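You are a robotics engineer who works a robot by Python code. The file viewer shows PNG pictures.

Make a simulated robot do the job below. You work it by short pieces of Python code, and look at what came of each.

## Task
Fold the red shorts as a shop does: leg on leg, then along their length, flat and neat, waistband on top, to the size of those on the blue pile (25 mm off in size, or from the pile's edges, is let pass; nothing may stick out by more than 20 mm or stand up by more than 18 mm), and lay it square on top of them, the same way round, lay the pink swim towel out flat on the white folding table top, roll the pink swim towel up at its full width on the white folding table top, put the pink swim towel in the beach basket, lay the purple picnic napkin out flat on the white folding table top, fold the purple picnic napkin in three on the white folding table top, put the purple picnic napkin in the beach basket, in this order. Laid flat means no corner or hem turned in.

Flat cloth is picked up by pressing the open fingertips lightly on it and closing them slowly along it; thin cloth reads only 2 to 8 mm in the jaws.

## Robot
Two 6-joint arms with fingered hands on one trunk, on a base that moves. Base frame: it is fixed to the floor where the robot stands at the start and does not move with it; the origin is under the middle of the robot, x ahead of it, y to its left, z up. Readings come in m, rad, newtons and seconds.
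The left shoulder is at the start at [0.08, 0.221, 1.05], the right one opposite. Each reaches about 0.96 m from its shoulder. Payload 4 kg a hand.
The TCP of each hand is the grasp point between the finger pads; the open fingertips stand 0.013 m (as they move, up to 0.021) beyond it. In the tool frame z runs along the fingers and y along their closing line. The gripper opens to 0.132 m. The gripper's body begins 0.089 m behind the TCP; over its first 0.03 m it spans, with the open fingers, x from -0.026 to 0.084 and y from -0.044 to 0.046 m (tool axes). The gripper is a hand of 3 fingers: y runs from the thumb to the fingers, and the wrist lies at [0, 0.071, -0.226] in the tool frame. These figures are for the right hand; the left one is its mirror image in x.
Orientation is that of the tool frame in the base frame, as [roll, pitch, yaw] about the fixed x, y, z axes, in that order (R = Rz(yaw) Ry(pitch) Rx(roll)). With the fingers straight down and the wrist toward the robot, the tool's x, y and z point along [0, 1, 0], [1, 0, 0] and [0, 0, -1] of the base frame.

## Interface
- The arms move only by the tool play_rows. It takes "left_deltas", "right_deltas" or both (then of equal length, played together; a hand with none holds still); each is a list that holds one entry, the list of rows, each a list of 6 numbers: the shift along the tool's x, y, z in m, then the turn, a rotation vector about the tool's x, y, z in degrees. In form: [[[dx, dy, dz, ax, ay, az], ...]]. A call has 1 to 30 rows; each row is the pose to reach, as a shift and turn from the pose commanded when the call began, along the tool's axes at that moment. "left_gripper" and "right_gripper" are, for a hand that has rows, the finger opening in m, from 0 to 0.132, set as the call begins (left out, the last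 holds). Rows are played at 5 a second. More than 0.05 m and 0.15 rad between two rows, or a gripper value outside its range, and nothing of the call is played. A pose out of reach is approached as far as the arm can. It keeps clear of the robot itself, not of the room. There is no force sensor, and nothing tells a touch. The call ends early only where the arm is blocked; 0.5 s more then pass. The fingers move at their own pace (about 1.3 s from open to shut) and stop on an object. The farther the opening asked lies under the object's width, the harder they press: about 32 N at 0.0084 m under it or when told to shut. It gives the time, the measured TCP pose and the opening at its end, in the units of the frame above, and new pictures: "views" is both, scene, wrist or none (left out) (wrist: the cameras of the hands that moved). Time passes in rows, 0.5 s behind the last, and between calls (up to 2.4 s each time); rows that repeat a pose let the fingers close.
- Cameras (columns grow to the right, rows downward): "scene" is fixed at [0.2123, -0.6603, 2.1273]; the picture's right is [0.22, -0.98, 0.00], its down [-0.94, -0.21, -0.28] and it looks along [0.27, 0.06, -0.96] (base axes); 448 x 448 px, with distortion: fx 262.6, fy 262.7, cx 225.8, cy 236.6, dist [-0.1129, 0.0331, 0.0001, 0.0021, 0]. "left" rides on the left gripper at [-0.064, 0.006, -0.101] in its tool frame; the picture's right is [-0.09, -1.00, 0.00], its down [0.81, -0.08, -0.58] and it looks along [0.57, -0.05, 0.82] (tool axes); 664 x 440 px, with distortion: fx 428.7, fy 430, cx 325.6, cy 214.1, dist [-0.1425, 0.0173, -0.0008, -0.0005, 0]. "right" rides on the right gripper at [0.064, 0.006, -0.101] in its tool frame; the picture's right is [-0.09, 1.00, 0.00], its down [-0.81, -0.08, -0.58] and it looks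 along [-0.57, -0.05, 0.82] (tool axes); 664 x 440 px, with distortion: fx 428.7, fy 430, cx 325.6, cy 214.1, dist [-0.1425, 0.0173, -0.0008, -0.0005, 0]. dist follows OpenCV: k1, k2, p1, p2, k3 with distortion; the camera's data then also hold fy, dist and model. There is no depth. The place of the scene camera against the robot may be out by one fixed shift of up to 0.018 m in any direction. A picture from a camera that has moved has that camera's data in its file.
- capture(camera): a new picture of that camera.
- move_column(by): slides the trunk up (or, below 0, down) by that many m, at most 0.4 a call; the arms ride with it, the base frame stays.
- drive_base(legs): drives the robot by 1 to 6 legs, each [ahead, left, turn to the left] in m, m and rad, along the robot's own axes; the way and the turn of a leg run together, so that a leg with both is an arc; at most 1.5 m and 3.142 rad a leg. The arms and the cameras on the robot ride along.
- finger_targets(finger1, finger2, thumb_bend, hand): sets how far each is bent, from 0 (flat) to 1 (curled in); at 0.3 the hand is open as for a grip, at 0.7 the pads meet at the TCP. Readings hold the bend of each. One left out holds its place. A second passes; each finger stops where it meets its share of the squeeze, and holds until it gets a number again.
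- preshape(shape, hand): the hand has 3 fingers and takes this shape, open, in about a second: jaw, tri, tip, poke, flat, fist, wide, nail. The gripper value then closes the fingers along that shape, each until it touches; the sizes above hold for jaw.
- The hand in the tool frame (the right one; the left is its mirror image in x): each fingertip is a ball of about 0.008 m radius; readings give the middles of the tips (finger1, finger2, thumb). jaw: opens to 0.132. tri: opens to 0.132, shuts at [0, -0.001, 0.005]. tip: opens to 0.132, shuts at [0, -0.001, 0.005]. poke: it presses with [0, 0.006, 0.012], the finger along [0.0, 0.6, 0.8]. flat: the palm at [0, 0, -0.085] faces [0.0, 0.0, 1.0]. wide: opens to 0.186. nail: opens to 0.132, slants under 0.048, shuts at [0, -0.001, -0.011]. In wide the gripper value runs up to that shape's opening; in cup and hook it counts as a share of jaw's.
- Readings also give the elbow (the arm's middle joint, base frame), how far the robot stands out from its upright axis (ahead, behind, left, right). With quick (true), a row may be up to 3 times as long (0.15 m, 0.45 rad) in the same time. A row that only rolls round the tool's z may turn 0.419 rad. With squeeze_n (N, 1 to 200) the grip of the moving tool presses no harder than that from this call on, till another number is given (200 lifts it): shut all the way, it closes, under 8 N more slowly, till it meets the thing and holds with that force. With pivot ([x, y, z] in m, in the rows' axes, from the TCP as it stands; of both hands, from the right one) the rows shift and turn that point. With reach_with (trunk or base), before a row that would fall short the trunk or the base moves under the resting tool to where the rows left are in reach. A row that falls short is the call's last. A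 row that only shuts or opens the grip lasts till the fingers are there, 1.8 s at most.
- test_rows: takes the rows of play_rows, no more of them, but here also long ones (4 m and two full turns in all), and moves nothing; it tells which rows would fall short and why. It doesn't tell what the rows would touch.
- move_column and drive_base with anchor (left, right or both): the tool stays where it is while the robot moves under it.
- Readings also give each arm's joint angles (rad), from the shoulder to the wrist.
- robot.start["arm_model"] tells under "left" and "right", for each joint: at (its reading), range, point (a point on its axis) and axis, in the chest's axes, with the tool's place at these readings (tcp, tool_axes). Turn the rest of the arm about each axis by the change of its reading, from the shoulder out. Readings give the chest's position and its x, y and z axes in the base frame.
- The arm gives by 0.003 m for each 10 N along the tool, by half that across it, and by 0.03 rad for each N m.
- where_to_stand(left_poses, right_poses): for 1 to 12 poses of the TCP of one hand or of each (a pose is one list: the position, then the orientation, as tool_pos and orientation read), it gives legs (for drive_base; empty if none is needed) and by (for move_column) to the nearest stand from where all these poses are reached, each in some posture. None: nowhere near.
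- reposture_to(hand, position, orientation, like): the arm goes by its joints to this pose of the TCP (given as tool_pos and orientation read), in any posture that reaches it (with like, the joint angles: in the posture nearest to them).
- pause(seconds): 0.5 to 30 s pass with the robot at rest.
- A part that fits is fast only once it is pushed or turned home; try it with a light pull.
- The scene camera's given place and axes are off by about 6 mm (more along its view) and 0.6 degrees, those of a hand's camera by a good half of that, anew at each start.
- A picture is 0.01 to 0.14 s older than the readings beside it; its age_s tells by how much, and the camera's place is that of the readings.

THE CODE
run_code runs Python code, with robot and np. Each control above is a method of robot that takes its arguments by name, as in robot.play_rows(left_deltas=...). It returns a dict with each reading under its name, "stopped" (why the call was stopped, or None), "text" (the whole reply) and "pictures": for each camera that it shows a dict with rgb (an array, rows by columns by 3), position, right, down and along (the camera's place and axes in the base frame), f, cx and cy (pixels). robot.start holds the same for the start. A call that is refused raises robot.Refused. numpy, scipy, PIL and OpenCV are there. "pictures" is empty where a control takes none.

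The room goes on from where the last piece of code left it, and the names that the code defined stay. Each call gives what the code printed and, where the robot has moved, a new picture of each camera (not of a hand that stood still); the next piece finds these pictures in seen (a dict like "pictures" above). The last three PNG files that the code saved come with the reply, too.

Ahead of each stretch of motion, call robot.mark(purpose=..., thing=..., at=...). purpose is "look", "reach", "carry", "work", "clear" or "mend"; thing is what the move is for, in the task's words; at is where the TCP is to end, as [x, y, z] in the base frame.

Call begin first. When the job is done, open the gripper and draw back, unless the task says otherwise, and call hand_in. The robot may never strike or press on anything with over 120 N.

Request:
begin()

```text
The code runs in /workdir/runs/start0.
time_s: 0.0
left_tool_pos: [0.7268, 0.2214, 0.4628]
left_orientation: [2.641, 0.0, 1.571]
left_gripper_width: 0.1318
left_shape: jaw
left_bend: [0.3, 0.3, 0.3]
left_fingertips: [[-0.0113, 0.0743, 0.0048], [0.012, 0.0739, 0.0046], [-0.0007, -0.0755, 0.0044]]
left_joint angles: [0.0, 0.693, 0.0, 0.707, 0.0, -1.597, 0.0]
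left_elbow: [0.3475, 0.2205, 0.7865]
right_tool_pos: [0.226, -0.3469, 1.0946]
right_orientation: [-3.137, 0.001, 1.57]
right_gripper_width: 0.1315
right_shape: jaw
right_bend: [0.3, 0.3, 0.3]
right_fingertips: [[0.0121, 0.0735, 0.0056], [-0.0125, 0.074, 0.005], [-0.0003, -0.0751, 0.0042]]
right_joint angles: [0.532, 1.323, 0.0, 2.3, 0.368, 2.007, -0.262]
right_elbow: [0.4013, -0.4108, 0.9943]
trunk travel left (down, up): [-0.303, 0.537]
robot x, y, heading: [-0.0008, -0.0012, -0.004]
stands out: [0.806, 0.29, 0.292, 0.486]
chest position: [0.0037, -0.0021, 1.0564]
chest axes: [[1.0, 0.0, -0.0032], [0.0, 1.0, 0.0007], [0.0032, -0.0007, 1.0]]
at 0 s; pictures: scene, right, left
```

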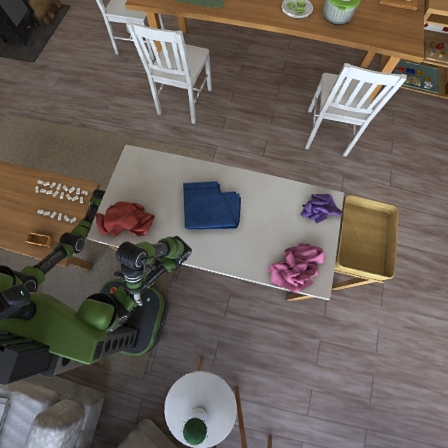

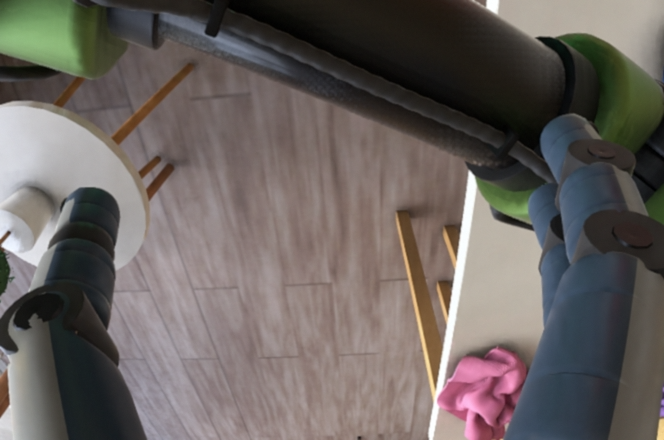

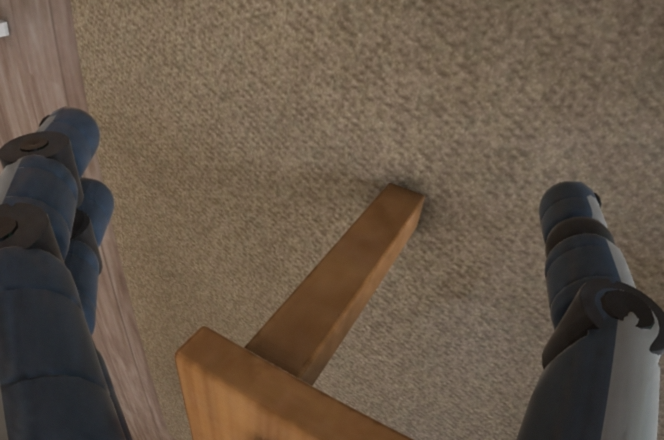

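```python
import cv2, os, json
from PIL import Image
print(robot.start.keys())
print(robot.start['text'] if 'text' in robot.start else '')
print(robot.start['arm_model'])
p=robot.start['pictures']['scene']
print({k:v for k,v in p.items() if k!='rgb'})
print({k:v for k,v in robot.start['pictures']['left'].items() if k!='rgb'})
im=Image.fromarray(p['rgb']).crop((60,120,420,330)).resize((1440,840),Image.BICUBIC); im.save('s.png')
print([m for m in dir(robot) if not m.startswith('_')])
```

```text
dict_keys(['stopped', 'text', 'time_s', 'left_tool_pos', 'left_orientation', 'left_gripper_width', 'left_shape', 'left_bend', 'left_fingertips', 'left_joint angles', 'left_elbow', 'right_tool_pos', 'right_orientation', 'right_gripper_width', 'right_shape', 'right_bend', 'right_fingertips', 'right_joint angles', 'right_elbow', 'trunk travel left (down, up)', 'robot x, y, heading', 'stands out', 'chest position', 'chest axes', 'pictures', 'arm_model'])
time_s: 0.0
left_tool_pos: [0.7268, 0.2214, 0.4628]
left_orientation: [2.641, 0.0, 1.571]
left_gripper_width: 0.1318
left_shape: jaw
left_bend: [0.3, 0.3, 0.3]
left_fingertips: [[-0.0113, 0.0743, 0.0048], [0.012, 0.0739, 0.0046], [-0.0007, -0.0755, 0.0044]]
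left_joint angles: [0.0, 0.693, 0.0, 0.707, 0.0, -1.597, 0.0]
left_elbow: [0.3475, 0.2205, 0.7865]
right_tool_pos: [0.226, -0.3469, 1.0946]
right_orientation: [-3.137, 0.001, 1.57]
right_gripper_width: 0.1315
right_shape: jaw
right_bend: [0.3, 0.3, 0.3]
right_fingertips: [[0.0121, 0.0735, 0.0056], [-0.0125, 0.074, 0.005], [-0.0003, -0.0751, 0.0042]]
right_joint angles: [0.532, 1.323, 0.0, 2.3, 0.368, 2.007, -0.262]
right_elbow: [0.4013, -0.4108, 0.9943]
trunk travel left (down, up): [-0.303, 0.537]
robot x, y, heading: [-0.0008, -0.0012, -0.004]
stands out: [0.806, 0.29, 0.292, 0.486]
chest position: [0.0037, -0.0021, 1.0564]
chest axes: [[1.0, 0.0, -0.0032], [0.0, 1.0, 0.0007], [0.0032, -0.0007, 1.0]]
{'left': {'at': [0.0, 0.69307, 0.0, 0.70721, 0.0, -1.59628, 0.00017], 'range': [[-1.8675, 1.8675], [-1.15192, 2.16421], [0.0, 0.0], [0.03491, 2.56563], [-2.86234, 2.86234], [-2.00713, 2.00713], [-3.00197, 3.00197]], 'point': [[0.0764, 0.2216, 0.0978], [0.0767, 0.2216, -0.0058], [0.1488, 0.2215, -0.0921], [0.3463, 0.2214, -0.2691], [0.4479, 0.2214, -0.3248], [0.6772, 0.2213, -0.3635], [0.6638, 0.2213, -0.4322]], 'axis': [[-0.0032, 0.0007, 1.0], [0.0, -1.0, 0.0007], [0.0, 0.0, 0.0], [0.0, -1.0, 0.0007], [-0.986, 0.0001, 0.1666], [0.0, -1.0, 0.0007], [0.1916, 0.0007, 0.9815]], 'slides': [False, False, False, False, False, False, False], 'tcp': [0.7246, 0.2212, -0.5952], 'tool_axes': [[-0.0001, 1.0, -0.0007], [0.875, 0.0005, 0.4841], [0.4841, -0.0005, -0.875]]}, 'right': {'at': [0.53198, 1.32313, 0.0, 2.30034, 0.36844, 2.00713, -0.26145], 'range': [[-1.8675, 1.8675], [-1.15192, 2.16421], [0.0, 0.0], [0.03491, 2.56563], [-2.86234, 2.86234], [-2.00713, 2.00713], [-3.00197, 3.00197]], 'point': [[0.0764, -0.22, 0.0981], [0.0767, -0.2201, -0.0055], [0.1708, -0.2754, -0.0327], [0.3982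, -0.4092, -0.0594], [0.3831, -0.4005, 0.0551], [0.2896, -0.3457, 0.2608], [0.2448, -0.3458, 0.2071]], 'axis': [[0.0032, -0.0007, -1.0], [-0.5072, -0.8618, -0.001], [0.0, 0.0, 0.0], [-0.5072, -0.8618, -0.001], [-0.4022, 0.2357, 0.8847], [-0.1987, -0.9657, 0.167], [-0.64, -0.0012, -0.7684]], 'slides': [False, False, False, False, False, False, False], 'tcp': [0.2197, -0.346, 0.035], 'tool_axes': [[0.0, 1.0, -0.0016], [1.0, 0.0, 0.0036], [0.0036, -0.0016, -1.0]]}}
{'position': array([ 0.2123, -0.6603,  2.1273]), 'right': array([ 0.2203, -0.9754,  0.    ]), 'down': array([-0.937 , -0.2116, -0.278 ]), 'along': array([ 0.2712,  0.0613, -0.9606]), 'f': 262.6, 'cx': 225.8, 'cy': 236.6, 'fy': 262.7, 'dist': array([-1.129e-01,  3.310e-02,  1.000e-04,  2.100e-03,  0.000e+00]), 'model': 'radial', 'age_s': 0.054}
{'position': array([0.685 , 0.1558, 0.5551]), 'right': array([-0.8748, -0.092 , -0.4758]), 'down': array([-0.3408,  0.8148,  0.4691]), 'along': array([ 0.3445,  0.5724, -0.744 ]), 'f': 428.7, 'cx': 325.6, 'cy': 214.1, 'fy': 430.0, 'dist': array([-0.1425,  0.0173, -0.0008, -0.0005,  0.    ]), 'model': 'radial', 'age_s': 0.028}
['Refused', 'start']
at 0 s; pictures: s.png
```

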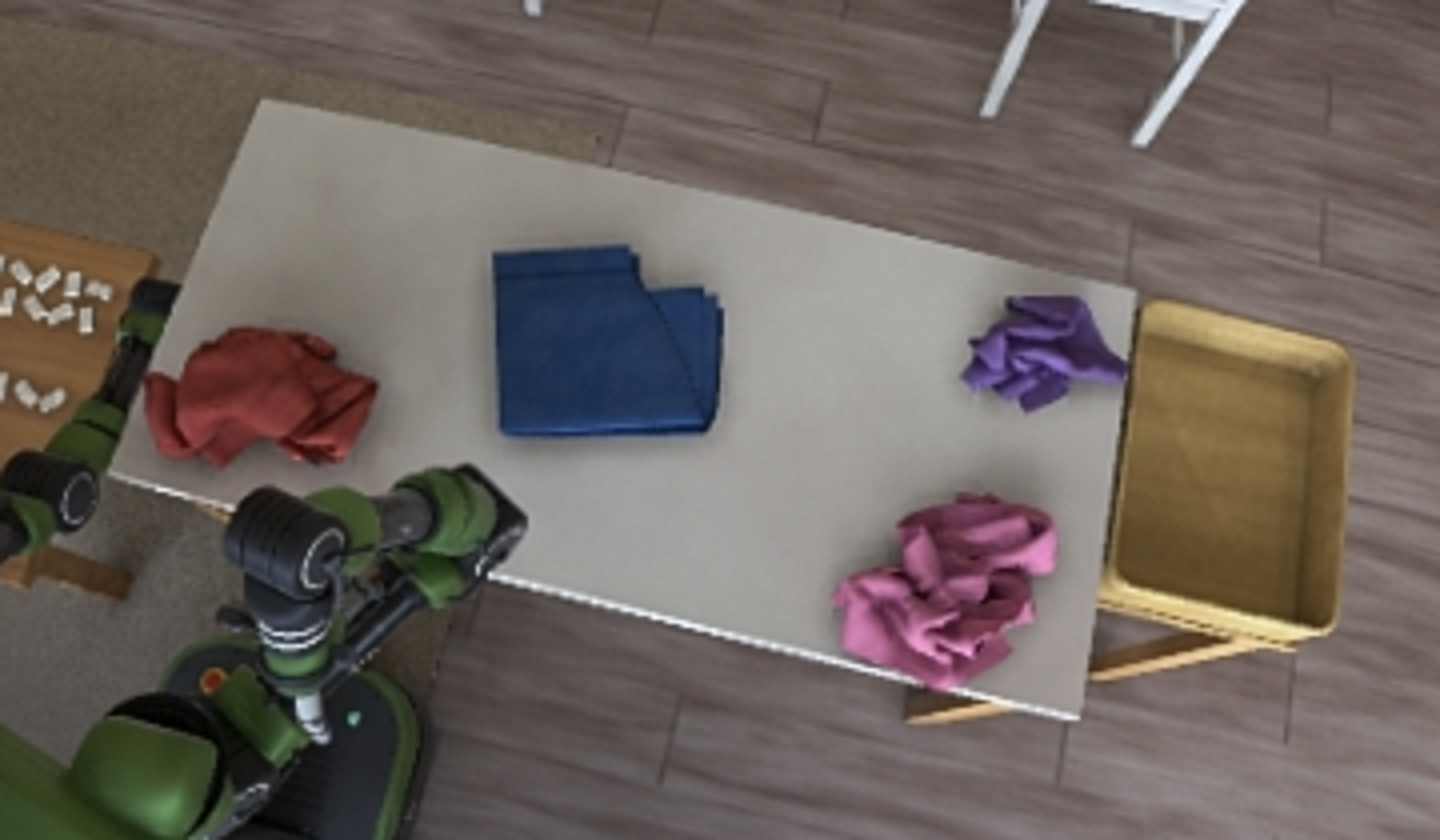

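```python
from scipy.spatial.transform import Rotation as Rot
from scipy.optimize import least_squares
np.set_printoptions(precision=4,suppress=True,linewidth=160)
def K(p): return np.array([[p['f'],0,p['cx']],[0,p['fy'],p['cy']],[0,0,1.]])
def Rc(p): return np.array([p['right'],p['down'],p['along']],float)
def ray(p,uv):
    uv=np.array(uv,float).reshape(-1,1,2)
    n=cv2.undistortPointsIter(uv,K(p),np.array(p['dist'],float),None,None,(3,100,1e-9)).reshape(-1,2)
    d=np.c_[n,np.ones(len(n))]@Rc(p)
    return d/np.linalg.norm(d,axis=1,keepdims=True)
def hit(p,uv,z):
    d=ray(p,uv); o=np.array(p['position'])
    t=(z-o[2])/d[:,2]
    r=o+d*t[:,None]
    return r if np.ndim(uv)>1 else r[0]
def proj(p,X):
    X=np.array(X,float); one=X.ndim==1; X=X.reshape(-1,3)
    c=(X-np.array(p['position']))@Rc(p).T
    x=c[:,0]/c[:,2];y=c[:,1]/c[:,2];k1,k2,p1,p2,k3=p['dist']
    r2=x*x+y*y;f=1+k1*r2+k2*r2**2+k3*r2**3
    u=p['f']*(x*f+2*p1*x*y+p2*(r2+2*x*x))+p['cx'];v=p['fy']*(y*f+p1*(r2+2*y*y)+2*p2*x*y)+p['cy']
    bad=(c[:,2]<=0.01)|(r2>2.2)
    u[bad]=-1e4;v[bad]=-1e4
    r=np.c_[u,v]
    return r[0] if one else r
def tri(obs):
    A=np.zeros((3,3));b=np.zeros(3)
    for p,uv in obs:
        d=ray(p,[uv])[0];o=np.array(p['position']);M=np.eye(3)-np.outer(d,d);A+=M;b+=M@o
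    X=np.linalg.solve(A,b)
    return X,[np.round(proj(p,X)-np.array(uv),1) for p,uv in obs]
def cap(c,n=1):
    ps=[robot.capture(camera=c)['pictures'][c] for i in range(n)]
    p=dict(ps[-1]); p['rgb']=np.mean([q['rgb'].astype(float) for q in ps],0).round().astype(np.uint8); return p
def ortho(p,xr,yr,z,s=1000,grid=0.05,name=None,pts=None,gain=1.0):
    # picture: up=+x, right=-y
    H=int((xr[1]-xr[0])*s);W=int((yr[1]-yr[0])*s)
    xs=xr[1]-(np.arange(H)+.5)/s; ys=yr[1]-(np.arange(W)+.5)/s
    X,Y=np.meshgrid(xs,ys,indexing='ij')
    uv=proj(p,np.c_[X.ravel(),Y.ravel(),np.full(X.size,z)]).reshape(H,W,2).astype(np.float32)
    im=cv2.remap(p['rgb'],uv[...,0],uv[...,1],cv2.INTER_CUBIC)
    im=np.clip(im*gain,0,255).astype(np.uint8)
    if grid:
        ov=im.copy()
        gx=np.arange(np.ceil(xr[0]/grid),xr[1]/grid)*grid; gy=np.arange(np.ceil(yr[0]/grid),yr[1]/grid)*grid
        for x in gx:
            r=int((xr[1]-x)*s); cv2.line(ov,(0,r),(W,r),(255,255,0),1)
        for y in gy:
            c=int((yr[1]-y)*s); cv2.line(ov,(c,0),(c,H),(255,255,0),1)
        im=cv2.addWeighted(ov,0.22,im,0.78,0)
        for x in gx: cv2.putText(im,'%.2f'%x,(2,int((xr[1]-x)*s)+4),0,0.4,(255,255,255),1,cv2.LINE_AA)
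        for y in gy: cv2.putText(im,'%.2f'%y,(int((yr[1]-y)*s)-18,12),0,0.38,(255,255,255),1,cv2.LINE_AA)
    if pts is not None:
        for q in pts: cv2.circle(im,(int((yr[1]-q[1])*s),int((xr[1]-q[0])*s)),4,(0,255,0),1,cv2.LINE_AA)
    if name: Image.fromarray(im).save(name)
    return im
def zoom(p,box,k,name,gain=1.0):
    im=np.clip(p['rgb']*gain,0,255).astype(np.uint8)
    Image.fromarray(im).crop(box).resize((int((box[2]-box[0])*k),int((box[3]-box[1])*k)),Image.BICUBIC).save(name)
S0=cap('scene',6); R0=cap('right',3)
print({k:v for k,v in R0.items() if k!='rgb'})
cor=np.array([[262,99],[1136,290],[1080,716],[108,472]])/4+[60,120]-0.5
for z in (0.7,0.75,0.8,0.85): print(z,hit(S0,cor,z))
zoom(R0,(380,140,664,440),3,'r.png')
zoom(S0,(250,180,410,320),7,'s.png')
```

```text
{'position': array([ 0.2343, -0.2848,  1.1976]), 'right': array([ 0.9957, -0.0928, -0.0029]), 'down': array([-0.0742, -0.8145,  0.5753]), 'along': array([-0.0557, -0.5727, -0.8178]), 'f': 428.7, 'cx': 325.6, 'cy': 214.1, 'fy': 430.0, 'dist': array([-0.1425,  0.0173, -0.0008, -0.0005,  0.    ]), 'model': 'radial', 'age_s': 0.049}
0.7 [[ 1.0822  0.212   0.7   ]
 [ 1.0495 -1.2064  0.7   ]
 [ 0.399  -1.1921  0.7   ]
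 [ 0.4303  0.2251  0.7   ]]
0.75 [[ 1.0517  0.1814  0.75  ]
 [ 1.0202 -1.1873  0.75  ]
 [ 0.3924 -1.1735  0.75  ]
 [ 0.4227  0.1941  0.75  ]]
0.8 [[ 1.0212  0.1509  0.8   ]
 [ 0.9908 -1.1681  0.8   ]
 [ 0.3859 -1.1548  0.8   ]
 [ 0.415   0.163   0.8   ]]
0.85 [[ 0.9907  0.1203  0.85  ]
 [ 0.9615 -1.149   0.85  ]
 [ 0.3793 -1.1362  0.85  ]
 [ 0.4074  0.132   0.85  ]]
at 0 s; pictures: r.png, s.png
```

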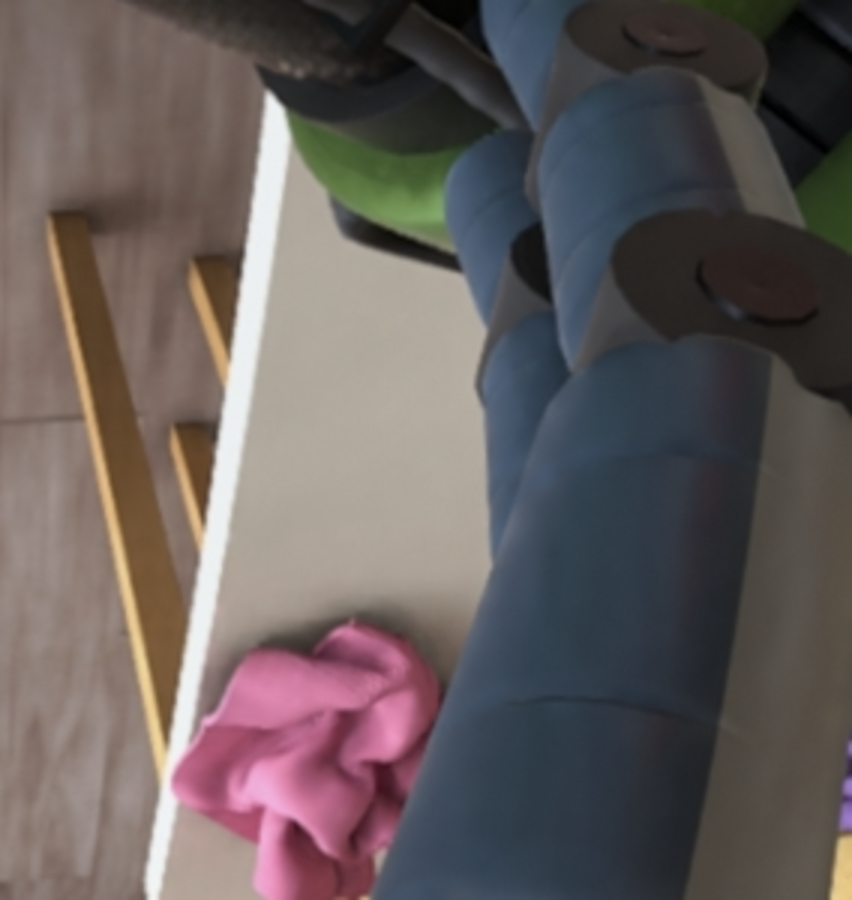

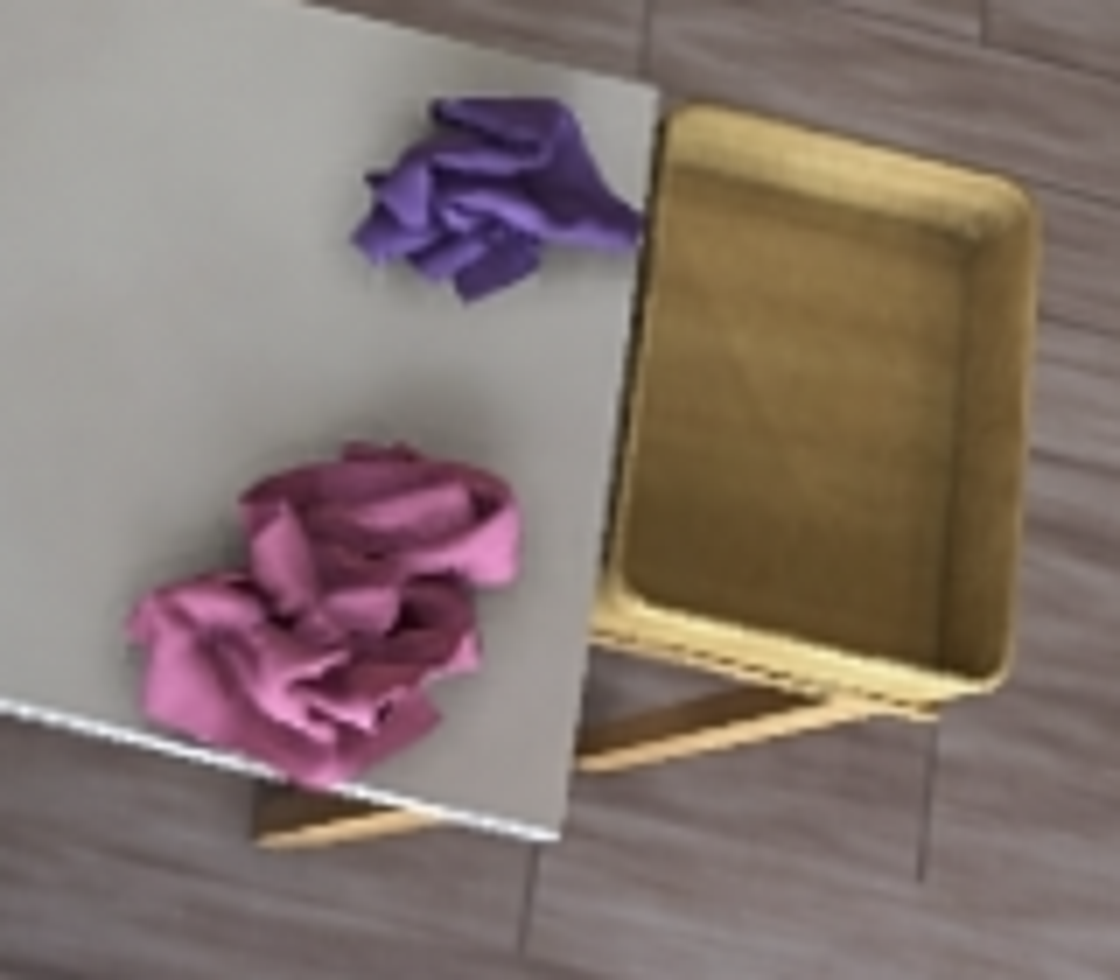

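```python
e=np.array([[476.5,189.5],[433,438],[497.5,5]])
for z in (0.7,0.75,0.8,0.85,0.9):
    a=hit(R0,e,z); c=hit(S0,cor,z)
    print(z,a[:,:2].tolist(),np.interp(a[:,1],[c[2,1],c[3,1]],[c[2,0],c[3,0]]))
print(tri([(S0,[250+128/7,180+630/7]),(R0,[380+355/3,140+622/3])]))
print(tri([(S0,[250+320/7,180+785/7]),(R0,[380+175/3,140+790/3])]))
ortho(S0,(0.2,1.2),(-1.65,0.45),0.75,s=700,grid=0.1,name='o.png')
```

```text
0.7 [[0.41287709003461265, -0.6109176028782245], [0.3994609981462645, -1.3193707490749216], [0.41601280029964577, -0.3700139706974725]] [0.4118 0.399  0.4171]
0.75 [[0.39493325060187423, -0.5781485511420685], [0.3828652386862299, -1.2154146850601586], [0.39775387743995466, -0.36145147364185826]] [0.4056 0.3924 0.4104]
0.8 [[0.3769894111691358, -0.5453794994059125], [0.36626947922619524, -1.1114586210453954], [0.37949495458026355, -0.3528889765862441]] [0.3994 0.3868 0.4036]
0.85 [[0.3590455717363974, -0.5126104476697565], [0.3496737197661607, -1.0075025570306326], [0.3612360317205725, -0.3443264795306299]] [0.3931 0.3822 0.3969]
0.9 [[0.341101732303659, -0.4798413959336004], [0.333077960306126, -0.9035464930158694], [0.3429771088608814, -0.3357639824750157]] [0.3869 0.3775 0.3901]
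(array([ 0.4529, -0.8271,  0.8045]), [array([0.1, 1.6]), array([ 5.7, -0.7])])
(array([ 0.3737, -0.9819,  0.7999]), [array([-0.1,  1.6]), array([ 4.6, -0.3])])
at 0 s; pictures: o.png
```

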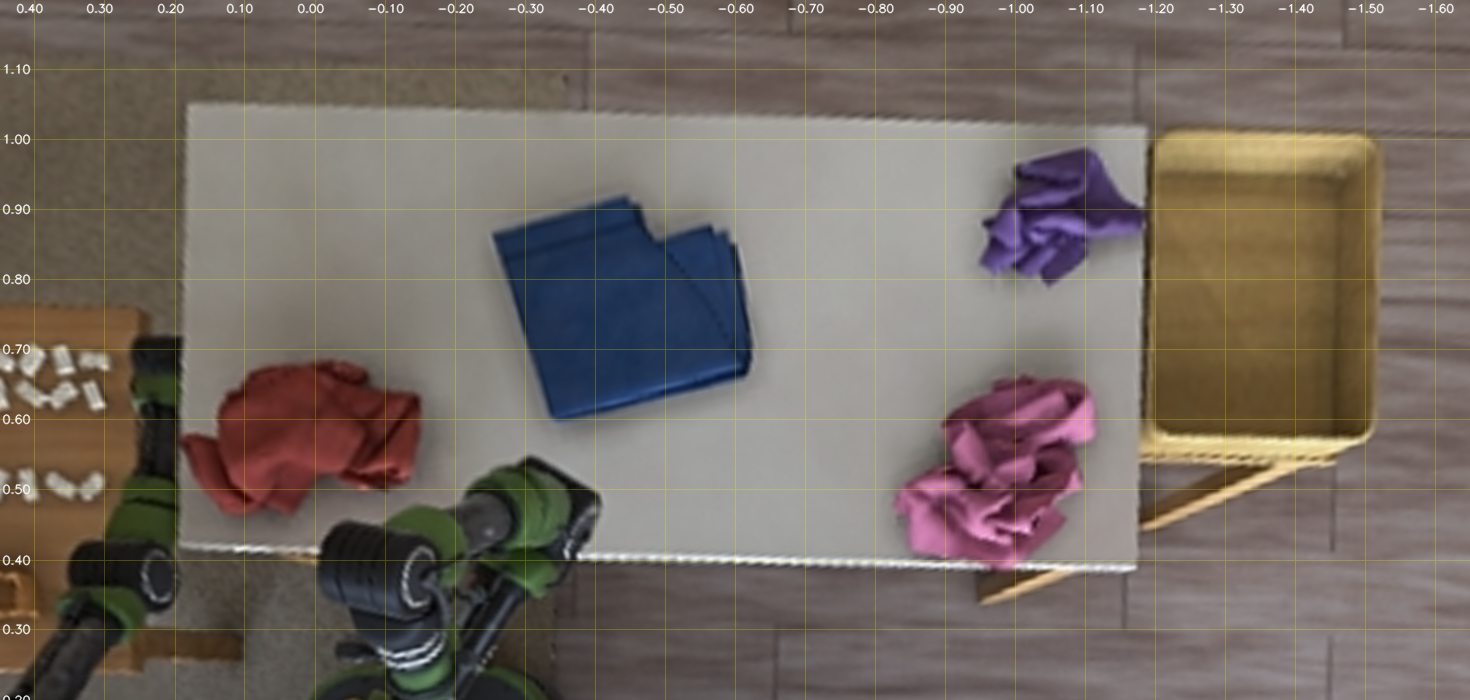

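```python
AM=robot.start['arm_model']
IDX=[0,1,3,4,5,6]
def rodr(a,t):
    a=np.array(a,float);a/=np.linalg.norm(a);Kx=np.array([[0,-a[2],a[1]],[a[2],0,-a[0]],[-a[1],a[0],0]])
    return np.eye(3)+np.sin(t)*Kx+(1-np.cos(t))*Kx@Kx
def fkc(h,q):
    m=AM[h];R=np.eye(3);t=np.zeros(3);pts=[];axs=[]
    for i in IDX:
        p=np.array(m['point'][i]);pts.append(R@p+t);axs.append(R@np.array(m['axis'][i]))
        Ri=rodr(m['axis'][i],q[i]-m['at'][i]);t=t+R@(p-Ri@p);R=R@Ri
    return R@np.array(m['tcp'])+t,R@np.array(m['tool_axes']).T,np.array(pts),np.array(axs)
def rpy2R(o): return Rot.from_euler('xyz',o).as_matrix()
def R2rpy(R): return Rot.from_matrix(R).as_euler('xyz')
for h in ('left','right'):
    q=robot.start[h+'_joint angles'];P,R,pts,ax=fkc(h,q)
    print(h,P+robot.start['chest position'],R2rpy(R))
    P,R,pts,ax=fkc(h,np.zeros(7));print(P,'\n',R,'\n',pts,'\n',ax)
def ikc(h,P,R,q0,it=60):
    m=AM[h];q=np.array(q0,float);lo=np.array(m['range'])[:,0];hi=np.array(m['range'])[:,1]
    for k in range(it):
        p,r,pts,ax=fkc(h,q)
        e=np.r_[P-p,0.3*Rot.from_matrix(R@r.T).as_rotvec()]
        if np.linalg.norm(e)<2e-4: break
        J=np.r_[np.cross(ax,p-pts).T,0.3*ax.T]
        dq=J.T@np.linalg.solve(J@J.T+1e-4*np.eye(6),e)
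        dq*=min(1,0.4/np.abs(dq).max())
        q[IDX]+=dq;q=np.clip(q,lo,hi)
    return q,np.linalg.norm(e)
```

```text
left [0.728  0.2191 0.461 ] [2.6373 0.0007 1.5708]
[ 0.1706  0.2209 -0.9408] 
 [[ 0.0001  0.764   0.6452]
 [ 1.      0.0005 -0.0005]
 [-0.0007  0.6452 -0.764 ]] 
 [[ 0.0764  0.2216  0.0978]
 [ 0.0767  0.2216 -0.0058]
 [ 0.1159  0.2213 -0.3806]
 [ 0.0782  0.2213 -0.4902]
 [ 0.079   0.221  -0.7227]
 [ 0.0792  0.221  -0.7927]] 
 [[-0.0032  0.0007  1.    ]
 [ 0.     -1.      0.0007]
 [ 0.     -1.      0.0007]
 [-0.0031  0.0007  1.    ]
 [-0.     -1.      0.0007]
 [-0.0032  0.0007  1.    ]]
right [ 0.2234 -0.348   1.0914] [3.1384 0.0008 1.5708]
[ 0.1705 -0.2207 -0.9403] 
 [[-0.0002  0.764   0.6452]
 [ 1.      0.0006 -0.0004]
 [-0.0007  0.6452 -0.764 ]] 
 [[ 0.0764 -0.22    0.0981]
 [ 0.0767 -0.2201 -0.0055]
 [ 0.1159 -0.2203 -0.3803]
 [ 0.0783 -0.2205 -0.4899]
 [ 0.079  -0.2206 -0.7224]
 [ 0.0792 -0.2207 -0.7923]] 
 [[ 0.0032 -0.0007 -1.    ]
 [ 0.     -1.      0.0007]
 [ 0.     -1.      0.0007]
 [ 0.0032 -0.0007 -1.    ]
 [ 0.0001 -1.      0.0007]
 [ 0.0032 -0.0007 -1.    ]]
at 0 s; pictures: none, as the robot has not moved
```

```python
L0=cap('left',2)
print(tri([(S0,[60+158/4-.5,120+256/4-.5]),(L0,[205,327])]))
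print('leg foot',hit(L0,[405,190],0.0))
for z in (0.35,0.4,0.45): print(z,hit(L0,[205,327],z),hit(S0,[99,183.5],z),hit(S0,[68,265],z))
print('table feet',hit(S0,[286.5,299],0.0),hit(R0,[403,212],0),hit(R0,[449,227],0),hit(R0,[443,282],0))
ortho(S0,(-1.0,1.2),(-1.9,0.9),0.0,s=450,grid=0.1,name='o.png')
zoom(S0,(0,170,200,400),5,'s.png')
```

```text
(array([0.9139, 0.516 , 0.3412]), [array([-0.6,  0.5]), array([-3.7, -3.8])])
leg foot [0.8147 0.485  0.    ]
0.35 [0.9    0.5043 0.35  ] [0.9151 0.5073 0.35  ] [0.2603 0.5058 0.35  ]
0.4 [0.8476 0.4193 0.4   ] [0.8953 0.4744 0.4   ] [0.259 0.473 0.4  ]
0.45 [0.7952 0.3344 0.45  ] [0.8756 0.4416 0.45  ] [0.2576 0.4402 0.45  ]
table feet [ 0.4143 -1.1103  0.    ] [ 0.4171 -1.1388  0.    ] [ 0.5816 -1.2184  0.    ] [ 0.5794 -1.4871  0.    ]
at 0 s; pictures: o.png, s.png
```

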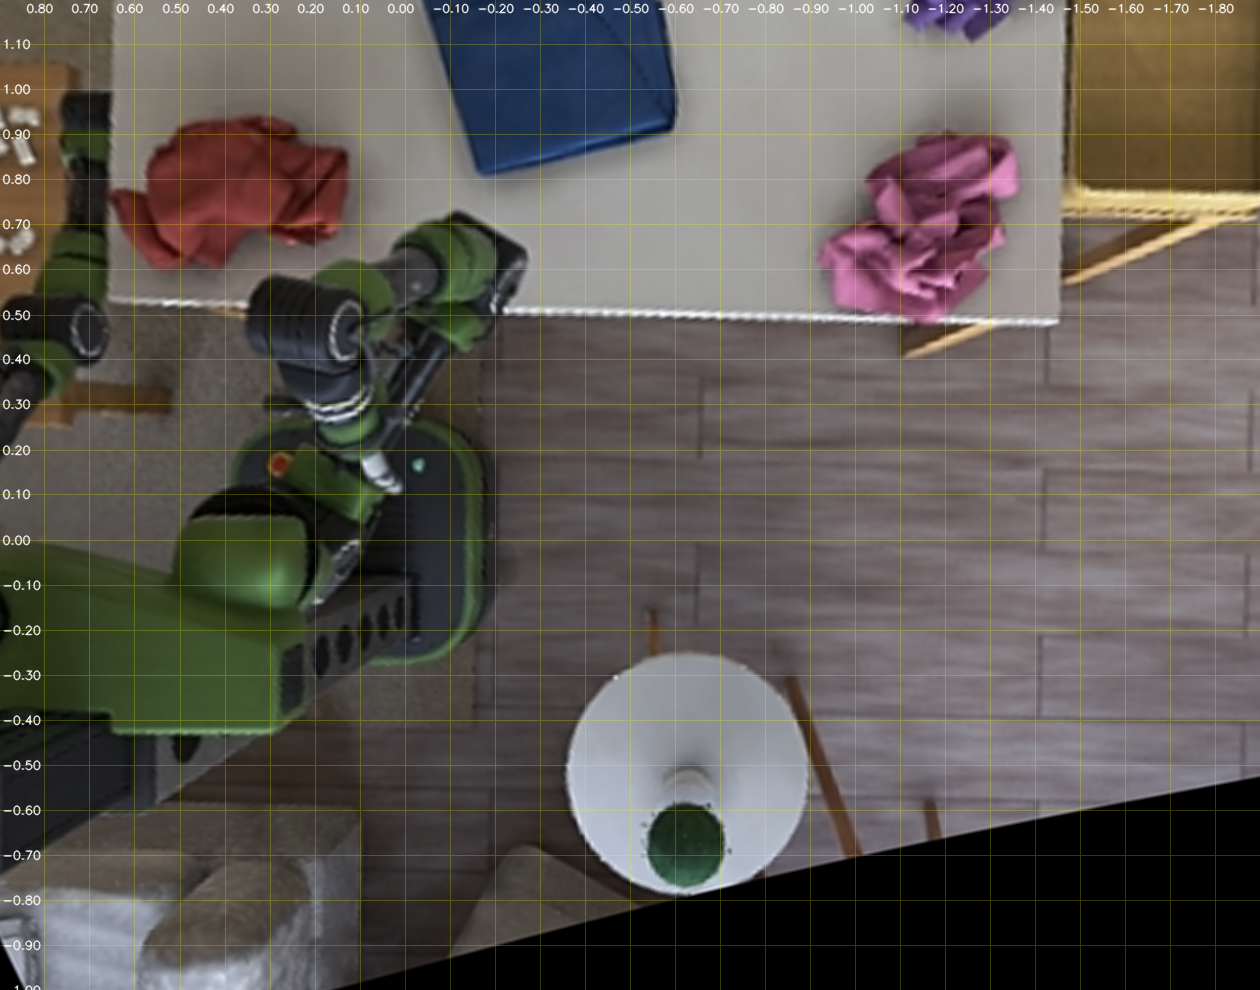

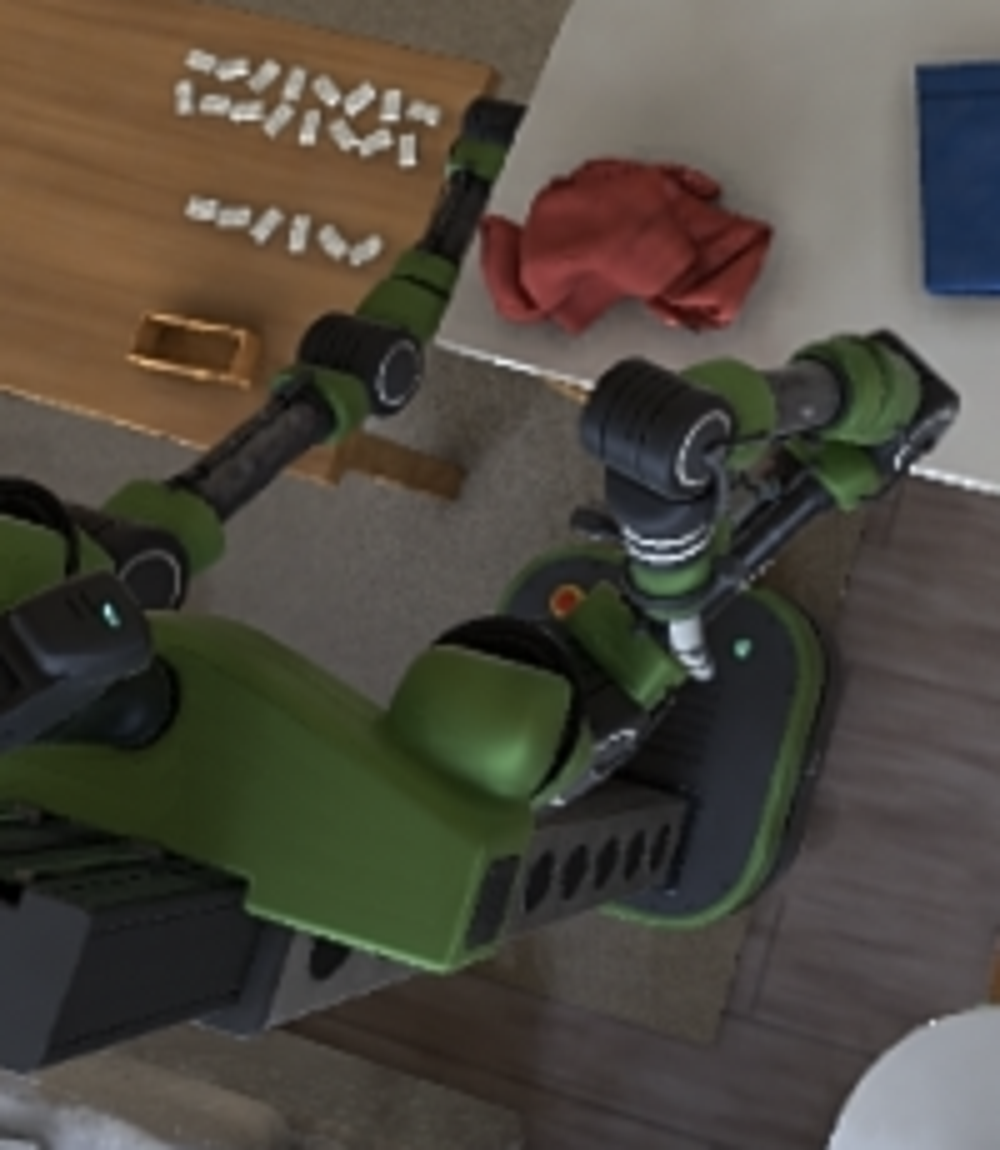

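```python
def RT(yaw=0,tilt=0,side=0):
    # yaw(deg): heading of tool y (thumb->fingers) ; tilt: tool z leans toward tool +y ; side: tool z leans toward tool +x
    R0=np.array([[0,1,0],[1,0,0],[0,0,-1.]]).T
    return rodr([0,0,1],np.radians(yaw))@R0@rodr([1,0,0],-np.radians(tilt))@rodr([0,1,0],np.radians(side))
def ika(h,P,R):
    # analytic-ish seeds -> all solutions (chest axes)
    m=AM[h];P0,R0_,pts,ax=fkc(h,np.zeros(7))
    W=P+R@(R0_.T@(pts[4]-P0)); sh=pts[1]; d=W-sh
    u=pts[2]-pts[1];f=pts[4]-pts[2];lu=np.hypot(u[0],u[2]);lf=np.hypot(f[0],f[2]);au=np.arctan2(u[0],-u[2]);af=np.arctan2(f[0],-f[2])
    D=np.linalg.norm(d);c=(D*D-lu*lu-lf*lf)/(2*lu*lf)
    if abs(c)>1: return []
    e=np.arccos(c);q=np.zeros(7);q[0]=np.arctan2(d[1],d[0])*np.sign(ax[0][2]);q[3]=e+au-af
    q[1]=np.arctan2(np.hypot(d[0],d[1]),-d[2])-np.arctan2(lf*np.sin(e),lu+lf*np.cos(e))-au
    _,R3,_,_=fkc(h,q); M=(R3@R0_.T).T@R@R0_.T
    a,b,c_=Rot.from_matrix(M).as_euler('ZYZ');out=[]
    for (a1,b1,c1) in ((a,b,c_),(a+np.pi,-b,c_+np.pi)):
        w=lambda t:(t+np.pi)%(2*np.pi)-np.pi
        qq=q.copy();qq[4]=w(a1*np.sign(ax[3][2]));qq[5]=-b1;qq[6]=w(c1*np.sign(ax[5][2]));out.append(qq)
    return out
def margin(h,q):
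    r=np.array(AM[h]['range']);return min(np.minimum(q-r[:,0],r[:,1]-q)[IDX])
import warnings;warnings.filterwarnings('ignore')
q=np.array([0.2,0.5,0,0.9,0.5,-1.2,0.7])
for h in ('left','right'):
    P,R,_,_=fkc(h,q);print(ika(h,P,R))
for cz in (1.3,1.4,1.5,1.58):
  print('chest',cz)
  for nm,R in (('A',RT(0)),('A20',RT(0,20)),('y45',RT(45)),('y90',RT(90)),('y135',RT(135)),('y165',RT(165))):
    s=''
    for z in (0.78,0.95,1.15):
      ok=[x for x in np.arange(0.15,1.1,0.02) if (lambda L: L and margin('left',L[0])>0.03)(ika('left',np.array([x,0.22,z-cz]),R))]
      s+=' z%.2f: %s'%(z,(round(min(ok),2),round(max(ok),2)) if ok else None)
    print('  ',nm,s.replace('np.float64',''))
```

```text
[array([ 0.199 ,  0.4999,  0.    ,  0.9   ,  0.5023, -1.1998,  0.698 ]), array([ 0.199 ,  0.4999,  0.    ,  0.9   , -2.6393,  1.1998, -2.4436])]
[array([ 0.2001,  0.5001,  0.    ,  0.9   ,  0.5031, -1.1989,  0.698 ]), array([ 0.2001,  0.5001,  0.    ,  0.9   , -2.6385,  1.1989, -2.4436])]
chest 1.3
   A  z0.78: None z0.95: None z1.15: None
   A20  z0.78: ((0.71), (0.75)) z0.95: None z1.15: None
   y45  z0.78: None z0.95: None z1.15: None
   y90  z0.78: ((0.43), (0.73)) z0.95: ((0.71), (0.77)) z1.15: None
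   y135  z0.78: ((0.15), (0.77)) z0.95: ((0.43), (0.83)) z1.15: ((0.69), (0.83))
   y165  z0.78: ((0.15), (0.79)) z0.95: ((0.41), (0.85)) z1.15: ((0.71), (0.85))
chest 1.4
   A  z0.78: ((0.61), (0.61)) z0.95: None z1.15: None
   A20  z0.78: ((0.15), (0.69)) z0.95: ((0.77), (0.77)) z1.15: None
   y45  z0.78: ((0.59), (0.63)) z0.95: ((0.71), (0.71)) z1.15: None
   y90  z0.78: ((0.15), (0.67)) z0.95: ((0.59), (0.75)) z1.15: ((0.75), (0.79))
   y135  z0.78: ((0.15), (0.73)) z0.95: ((0.31), (0.81)) z1.15: ((0.61), (0.83))
   y165  z0.78: ((0.15), (0.75)) z0.95: ((0.35), (0.83)) z1.15: ((0.61), (0.85))
chest 1.5
   A  z0.78: ((0.15), (0.53)) z0.95: None z1.15: None
   A20  z0.78: ((0.15), (0.61)) z0.95: ((0.15), (0.73)) z1.15: None
   y45  z0.78: ((0.15), (0.55)) z0.95: ((0.65), (0.67)) z1.15: None
   y90  z0.78: ((0.15), (0.59)) z0.95: ((0.21), (0.71)) z1.15: ((0.71), (0.77))
   y135  z0.78: ((0.15), (0.65)) z0.95: ((0.15), (0.77)) z1.15: ((0.43), (0.83))
   y165  z0.78: ((0.15), (0.67)) z0.95: ((0.15), (0.79)) z1.15: ((0.41), (0.85))
chest 1.58
   A  z0.78: ((0.15), (0.43)) z0.95: None z1.15: None
   A20  z0.78: ((0.15), (0.53)) z0.95: ((0.15), (0.69)) z1.15: ((0.77), (0.77))
   y45  z0.78: ((0.15), (0.45)) z0.95: ((0.57), (0.61)) z1.15: None
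   y90  z0.78: ((0.15), (0.51)) z0.95: ((0.15), (0.67)) z1.15: ((0.63), (0.75))
   y135  z0.78: ((0.15), (0.55)) z0.95: ((0.15), (0.71)) z1.15: ((0.33), (0.81))
   y165  z0.78: ((0.15), (0.57)) z0.95: ((0.15), (0.73)) z1.15: ((0.37), (0.83))
at 0 s; pictures: none, as the robot has not moved
```

```python
for h,y in (('left',.22),('right',-.22)):
  for yaw in (90,120,150,160,170,175,-175,-170,-150,-120,-90):
    L=ika(h,np.array([0.55,y,0.78-1.4]),RT(yaw));print(h,yaw,[ (np.round(q[[1,3,4,5,6]],2).tolist(),round(margin(h,q),2)) for q in L])
ST=dict(robot.start); CMD={}
def pose(h): return np.array(ST[h+'_tool_pos'],float),rpy2R(ST[h+'_orientation'])
def sync(*hs):
    for h in (hs or ('left','right')): CMD[h]=pose(h)
sync()
PIC={}
def upd(r):
    ST.update({k:v for k,v in r.items() if k!='pictures'})
    PIC.update(r.get('pictures') or {})
    if r.get('stopped'): print('STOPPED',r['stopped'])
    return r
def chest(): return np.array(ST['chest position']),np.array(ST['chest axes']).T
def state():
    for h in ('left','right'):
        P,R=pose(h);print(h,P,'err',(P-CMD[h][0]).round(4),'rot err',round(np.degrees(Rot.from_matrix(R@CMD[h][1].T).magnitude()),1),'w',ST[h+'_gripper_width'],'q',np.round(ST[h+'_joint angles'],2))
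    print('base',ST['robot x, y, heading'],'chest',ST['chest position'],'t',ST['time_s'])
from scipy.spatial.transform import Slerp
def plan(wps,step=0.04,ang=0.13):
    # wps: {hand:[(P,R),...]} equal length; returns per-hand pose lists
    hs=list(wps);n=len(wps[hs[0]]);cur={h:CMD[h] for h in hs};out={h:[] for h in hs}
    for i in range(n):
        tg={};k=1
        st=step[i] if np.ndim(step) else step
        for h in hs:
            w=wps[h][i]
            if isinstance(w,tuple) and len(w)==2: P,R=w
            else: P,R=w,None
            P=cur[h][0] if P is None else np.array(P,float);R=cur[h][1] if R is None else R
            tg[h]=(P,R)
            k=max(k,int(np.ceil(np.linalg.norm(P-cur[h][0])/st-1e-6)),int(np.ceil(Rot.from_matrix(R@cur[h][1].T).magnitude()/ang-1e-6)))
        for h in hs:
            rv=Rot.from_matrix(cur[h][1].T@tg[h][1]).as_rotvec()
            for j in range(1,k+1):
                out[h].append((cur[h][0]+(tg[h][0]-cur[h][0])*j/k,cur[h][1]@Rot.from_rotvec(rv*j/k).as_matrix()))
            cur[h]=tg[h]
    return out
def check(rows,verbose=True):
    C,A=chest();ok=True
    for h,L in rows.items():
        q=np.array(ST[h+'_joint angles']);mm=9;ez=9;jump=0;bad=[]
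        for i,(P,R) in enumerate(L):
            S=ika(h,A.T@(P-C),A.T@R)
            if not S: bad.append((i,'far'));continue
            qn=min(S,key=lambda s:np.abs(s-q).sum());j=np.abs(qn-q).max();jump=max(jump,j);q=qn
            m=margin(h,q);mm=min(mm,m)
            if m<0 or j>1.2: bad.append((i,np.round(q,2).tolist()))
            ez=min(ez,(A@fkc(h,q)[2][2]+C)[2])
        if bad: ok=False
        if verbose or bad: print('chk',h,'n',len(L),'margin %.2f elbowz %.2f jump %.2f'%(mm,ez,jump),'qend',q.round(2),'BAD' if bad else '',bad[:3])
    return ok
def play(rows,grip=None,views='none',**kw):
    hs=list(rows);n=len(rows[hs[0]]);i=0;r=None
    while i<n:
        j=min(n,i+30)
        for h in hs:
            for k in range(i,j):
                if Rot.from_matrix(CMD[h][1].T@rows[h][k][1]).magnitude()>2.9: j=min(j,k);break
        a=dict(kw)
        for h in hs:
            P0,R0=CMD[h]
            a[h+'_deltas']=[[np.r_[R0.T@(P-P0),np.degrees(Rot.from_matrix(R0.T@R).as_rotvec())].tolist() for P,R in rows[h][i:j]]]
            if grip and h in grip and i==0: a[h+'_gripper']=float(grip[h])
        if j==n and views!='none': a['views']=views
        r=upd(robot.play_rows(**a))
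        for h in hs: CMD[h]=rows[h][j-1]
        if r.get('stopped'):
            print(r['text'][:900]);sync(*hs);raise RuntimeError('stopped')
        i=j
    return r
def go(left=None,right=None,grip=None,step=0.04,ang=0.13,force=False,dry=False,v=False,**kw):
    w={h:x for h,x in (('left',left),('right',right)) if x is not None}
    rows=plan(w,step,ang);ok=check(rows,v or dry)
    if dry: return ok
    if not ok and not force: raise RuntimeError('plan not reachable')
    return play(rows,grip,**kw)
def column(by,**kw):
    r=upd(robot.move_column(by=by,**kw));sync();return r
def drive(legs,**kw):
    r=upd(robot.drive_base(legs=legs,**kw));sync();return r
def mark(p,t,at): robot.mark(purpose=p,thing=t,at=[float(x) for x in at])
Rl=CMD['left'][1]
go(left=[([0.70,0.32,0.52],rodr([0,0,1],0.15)@Rl),([0.72,0.34,0.66],rodr([0,0,1],0.2)@Rl@rodr([1,0,0],-0.2))],dry=True)
```

```text
left 90 [([0.27, 1.3, 0.69, -1.66, 1.46], np.float64(0.34)), ([0.27, 1.3, -2.45, 1.66, -1.68], np.float64(0.34))]
left 120 [([0.16, 1.44, 0.66, -1.35, 1.9], np.float64(0.65)), ([0.16, 1.44, -2.48, 1.35, -1.25], np.float64(0.38))]
left 150 [([0.08, 1.54, 0.43, -1.06, 2.43], np.float64(0.57)), ([0.08, 1.54, -2.71, 1.06, -0.71], np.float64(0.16))]
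left 160 [([0.07, 1.56, 0.31, -0.99, 2.65], np.float64(0.35)), ([0.07, 1.56, -2.83, 0.99, -0.49], np.float64(0.03))]
left 170 [([0.06, 1.57, 0.16, -0.95, 2.89], np.float64(0.11)), ([0.06, 1.57, -2.98, 0.95, -0.25], np.float64(-0.12))]
left 175 [([0.05, 1.58, 0.08, -0.93, 3.02], np.float64(-0.02)), ([0.05, 1.58, -3.06, 0.93, -0.12], np.float64(-0.2))]
left -175 [([0.05, 1.58, -0.08, -0.93, -3.01], np.float64(-0.01)), ([0.05, 1.58, 3.06, 0.93, 0.13], np.float64(-0.19))]
left -170 [([0.06, 1.57, -0.16, -0.95, -2.89], np.float64(0.12)), ([0.06, 1.57, 2.98, 0.95, 0.26], np.float64(-0.11))]
left -150 [([0.08, 1.54, -0.44, -1.06, -2.43], np.float64(0.58)), ([0.08, 1.54, 2.7, 1.06, 0.72], np.float64(0.16))]
left -120 [([0.16, 1.44, -0.66, -1.35, -1.89], np.float64(0.65)), ([0.16, 1.44, 2.48, 1.35, 1.25], np.float64(0.38))]
left -90 [([0.27, 1.3, -0.7, -1.67, -1.45], np.float64(0.34)), ([0.27, 1.3, 2.45, 1.67, 1.69], np.float64(0.34))]
right 90 [([0.27, 1.3, -0.69, -1.67, -1.45], np.float64(0.34)), ([0.27, 1.3, 2.45, 1.67, 1.69], np.float64(0.34))]
right 120 [([0.16, 1.44, -0.66, -1.35, -1.89], np.float64(0.65)), ([0.16, 1.44, 2.48, 1.35, 1.25], np.float64(0.38))]
right 150 [([0.08, 1.54, -0.44, -1.06, -2.43], np.float64(0.58)), ([0.08, 1.54, 2.7, 1.06, 0.72], np.float64(0.16))]
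right 160 [([0.07, 1.56, -0.31, -0.99, -2.65], np.float64(0.36)), ([0.07, 1.56, 2.83, 0.99, 0.5], np.float64(0.03))]
right 170 [([0.06, 1.57, -0.16, -0.94, -2.89], np.float64(0.12)), ([0.06, 1.57, 2.98, 0.94, 0.26], np.float64(-0.12))]
right 175 [([0.05, 1.58, -0.08, -0.93, -3.01], np.float64(-0.01)), ([0.05, 1.58, 3.06, 0.93, 0.13], np.float64(-0.2))]
right -175 [([0.05, 1.58, 0.08, -0.93, 3.02], np.float64(-0.01)), ([0.05, 1.58, -3.06, 0.93, -0.13], np.float64(-0.2))]
right -170 [([0.06, 1.57, 0.16, -0.94, 2.89], np.float64(0.11)), ([0.06, 1.57, -2.98, 0.94, -0.25], np.float64(-0.12))]
right -150 [([0.08, 1.54, 0.44, -1.06, 2.43], np.float64(0.57)), ([0.08, 1.54, -2.71, 1.06, -0.71], np.float64(0.16))]
right -120 [([0.16, 1.44, 0.66, -1.35, 1.89], np.float64(0.66)), ([0.16, 1.44, -2.48, 1.35, -1.25], np.float64(0.38))]
right -90 [([0.27, 1.3, 0.7, -1.66, 1.46], np.float64(0.34)), ([0.27, 1.3, -2.45, 1.66, -1.68], np.float64(0.34))]
chk left n 7 margin -0.03 elbowz 0.75 jump 0.17 qend [ 0.18  0.58  0.    1.46 -0.   -2.04  0.02] BAD [(6, [0.18, 0.58, 0.0, 1.46, -0.0, -2.04, 0.02])]
at 0 s; pictures: none, as the robot has not moved
```

```python
mark('reach','red shorts',[0.74,0.345,0.99])
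go(left=[([0.715,0.32,0.51],rodr([0,0,1],0.15)@Rl),([0.74,0.345,0.64],rodr([0,0,1],0.19)@Rl@rodr([1,0,0],-0.25))],v=True)
state()
column(0.35);state()
```

```text
chk left n 7 margin 0.10 elbowz 0.76 jump 0.14 qend [ 0.19  0.58  0.    1.38 -0.   -1.91  0.  ]  []
left [0.7391 0.3449 0.6393] err [-0.0009 -0.0001 -0.0007] rot err 0.5 w 0.1318 q [ 0.18  0.58  0.    1.37 -0.   -1.9   0.  ]
right [ 0.226  -0.3465  1.0943] err [ 0.      0.0004 -0.0003] rot err 0.0 w 0.1315 q [ 0.53  1.32  0.    2.3   0.37  2.01 -0.26]
base [-0.0008, -0.0012, -0.004] chest [0.0036, -0.0018, 1.0563] t 2.0
left [0.7416 0.3436 0.9887] err [0. 0. 0.] rot err 0.0 w 0.1318 q [ 0.18  0.58  0.    1.38 -0.   -1.91  0.  ]
right [ 0.2269 -0.3471  1.4443] err [0. 0. 0.] rot err 0.0 w 0.1315 q [ 0.53  1.32  0.    2.3   0.37  2.   -0.26]
base [-0.0008, -0.0012, -0.004] chest [0.005, -0.0009, 1.4045] t 7.0
at 7 s; pictures: scene, right, left
```

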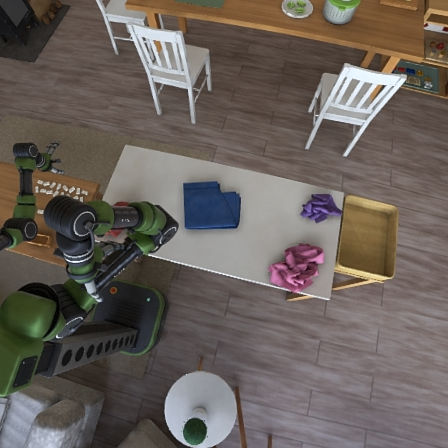

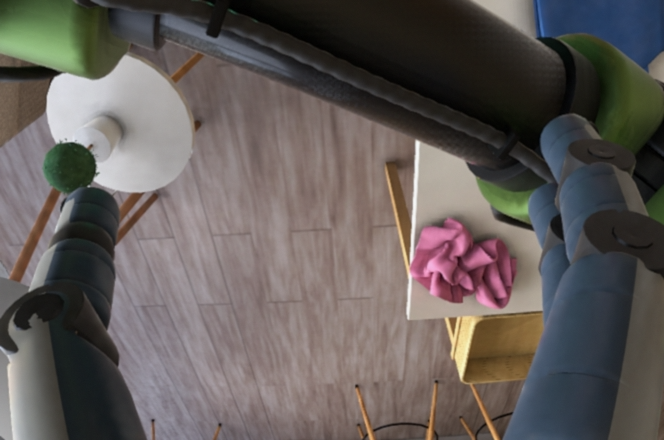

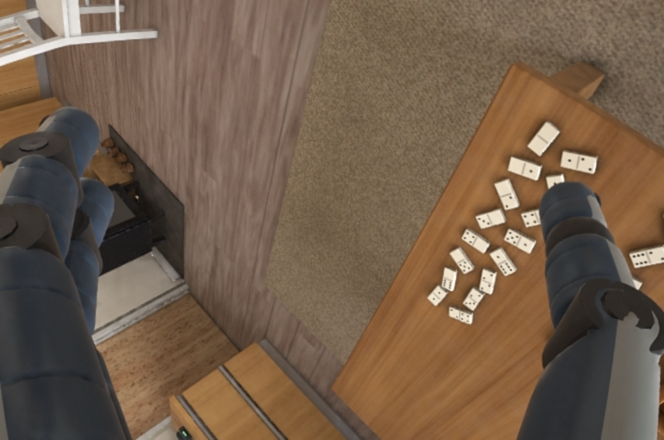

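```python
R1=cap('right',2)
mark('reach','red shorts',[0.58,0.22,1.05])
go(left=[([0.68,0.29,1.03],RT(75,8)),([0.58,0.22,1.05],RT(155))],v=True)
C,A=chest();P=np.array([0.56,-0.24,1.10]);R=RT(-150)
qn=ika('right',A.T@(P-C),A.T@R)[0];print(qn)
mark('reach','red shorts',P)
try:
    r=upd(robot.reposture_to(hand='right',position=P.tolist(),orientation=R2rpy(R).tolist(),like=qn.tolist()));CMD['right']=(P,R);print(r['text'][:300])
except robot.Refused as e: print('refused',e)
state()
```

```text
chk left n 21 margin -0.17 elbowz 1.06 jump 0.15 qend [ 0.07  0.36  0.    2.    0.32 -1.71  2.79] BAD [(1, [0.16, 0.63, 0.0, 1.35, 0.07, -2.03, 0.28]), (2, [0.15, 0.66, 0.0, 1.33, 0.13, -2.08, 0.42]), (3, [0.15, 0.68, 0.0, 1.31, 0.19, -2.12, 0.56])]
Traceback (most recent call last):
  File "code9", line 4, in <module>
    go(left=[([0.68,0.29,1.03],RT(75,8)),([0.58,0.22,1.05],RT(155))],v=True)
    ~~^^^^^^^^^^^^^^^^^^^^^^^^^^^^^^^^^^^^^^^^^^^^^^^^^^^^^^^^^^^^^^^^^^^^^^
  File "code7", line 78, in go
    if not ok and not force: raise RuntimeError('plan not reachable')
                             ^^^^^^^^^^^^^^^^^^^^^^^^^^^^^^^^^^^^^^^^
RuntimeError: plan not reachable
at 7 s; pictures: none, as the robot has not moved
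```

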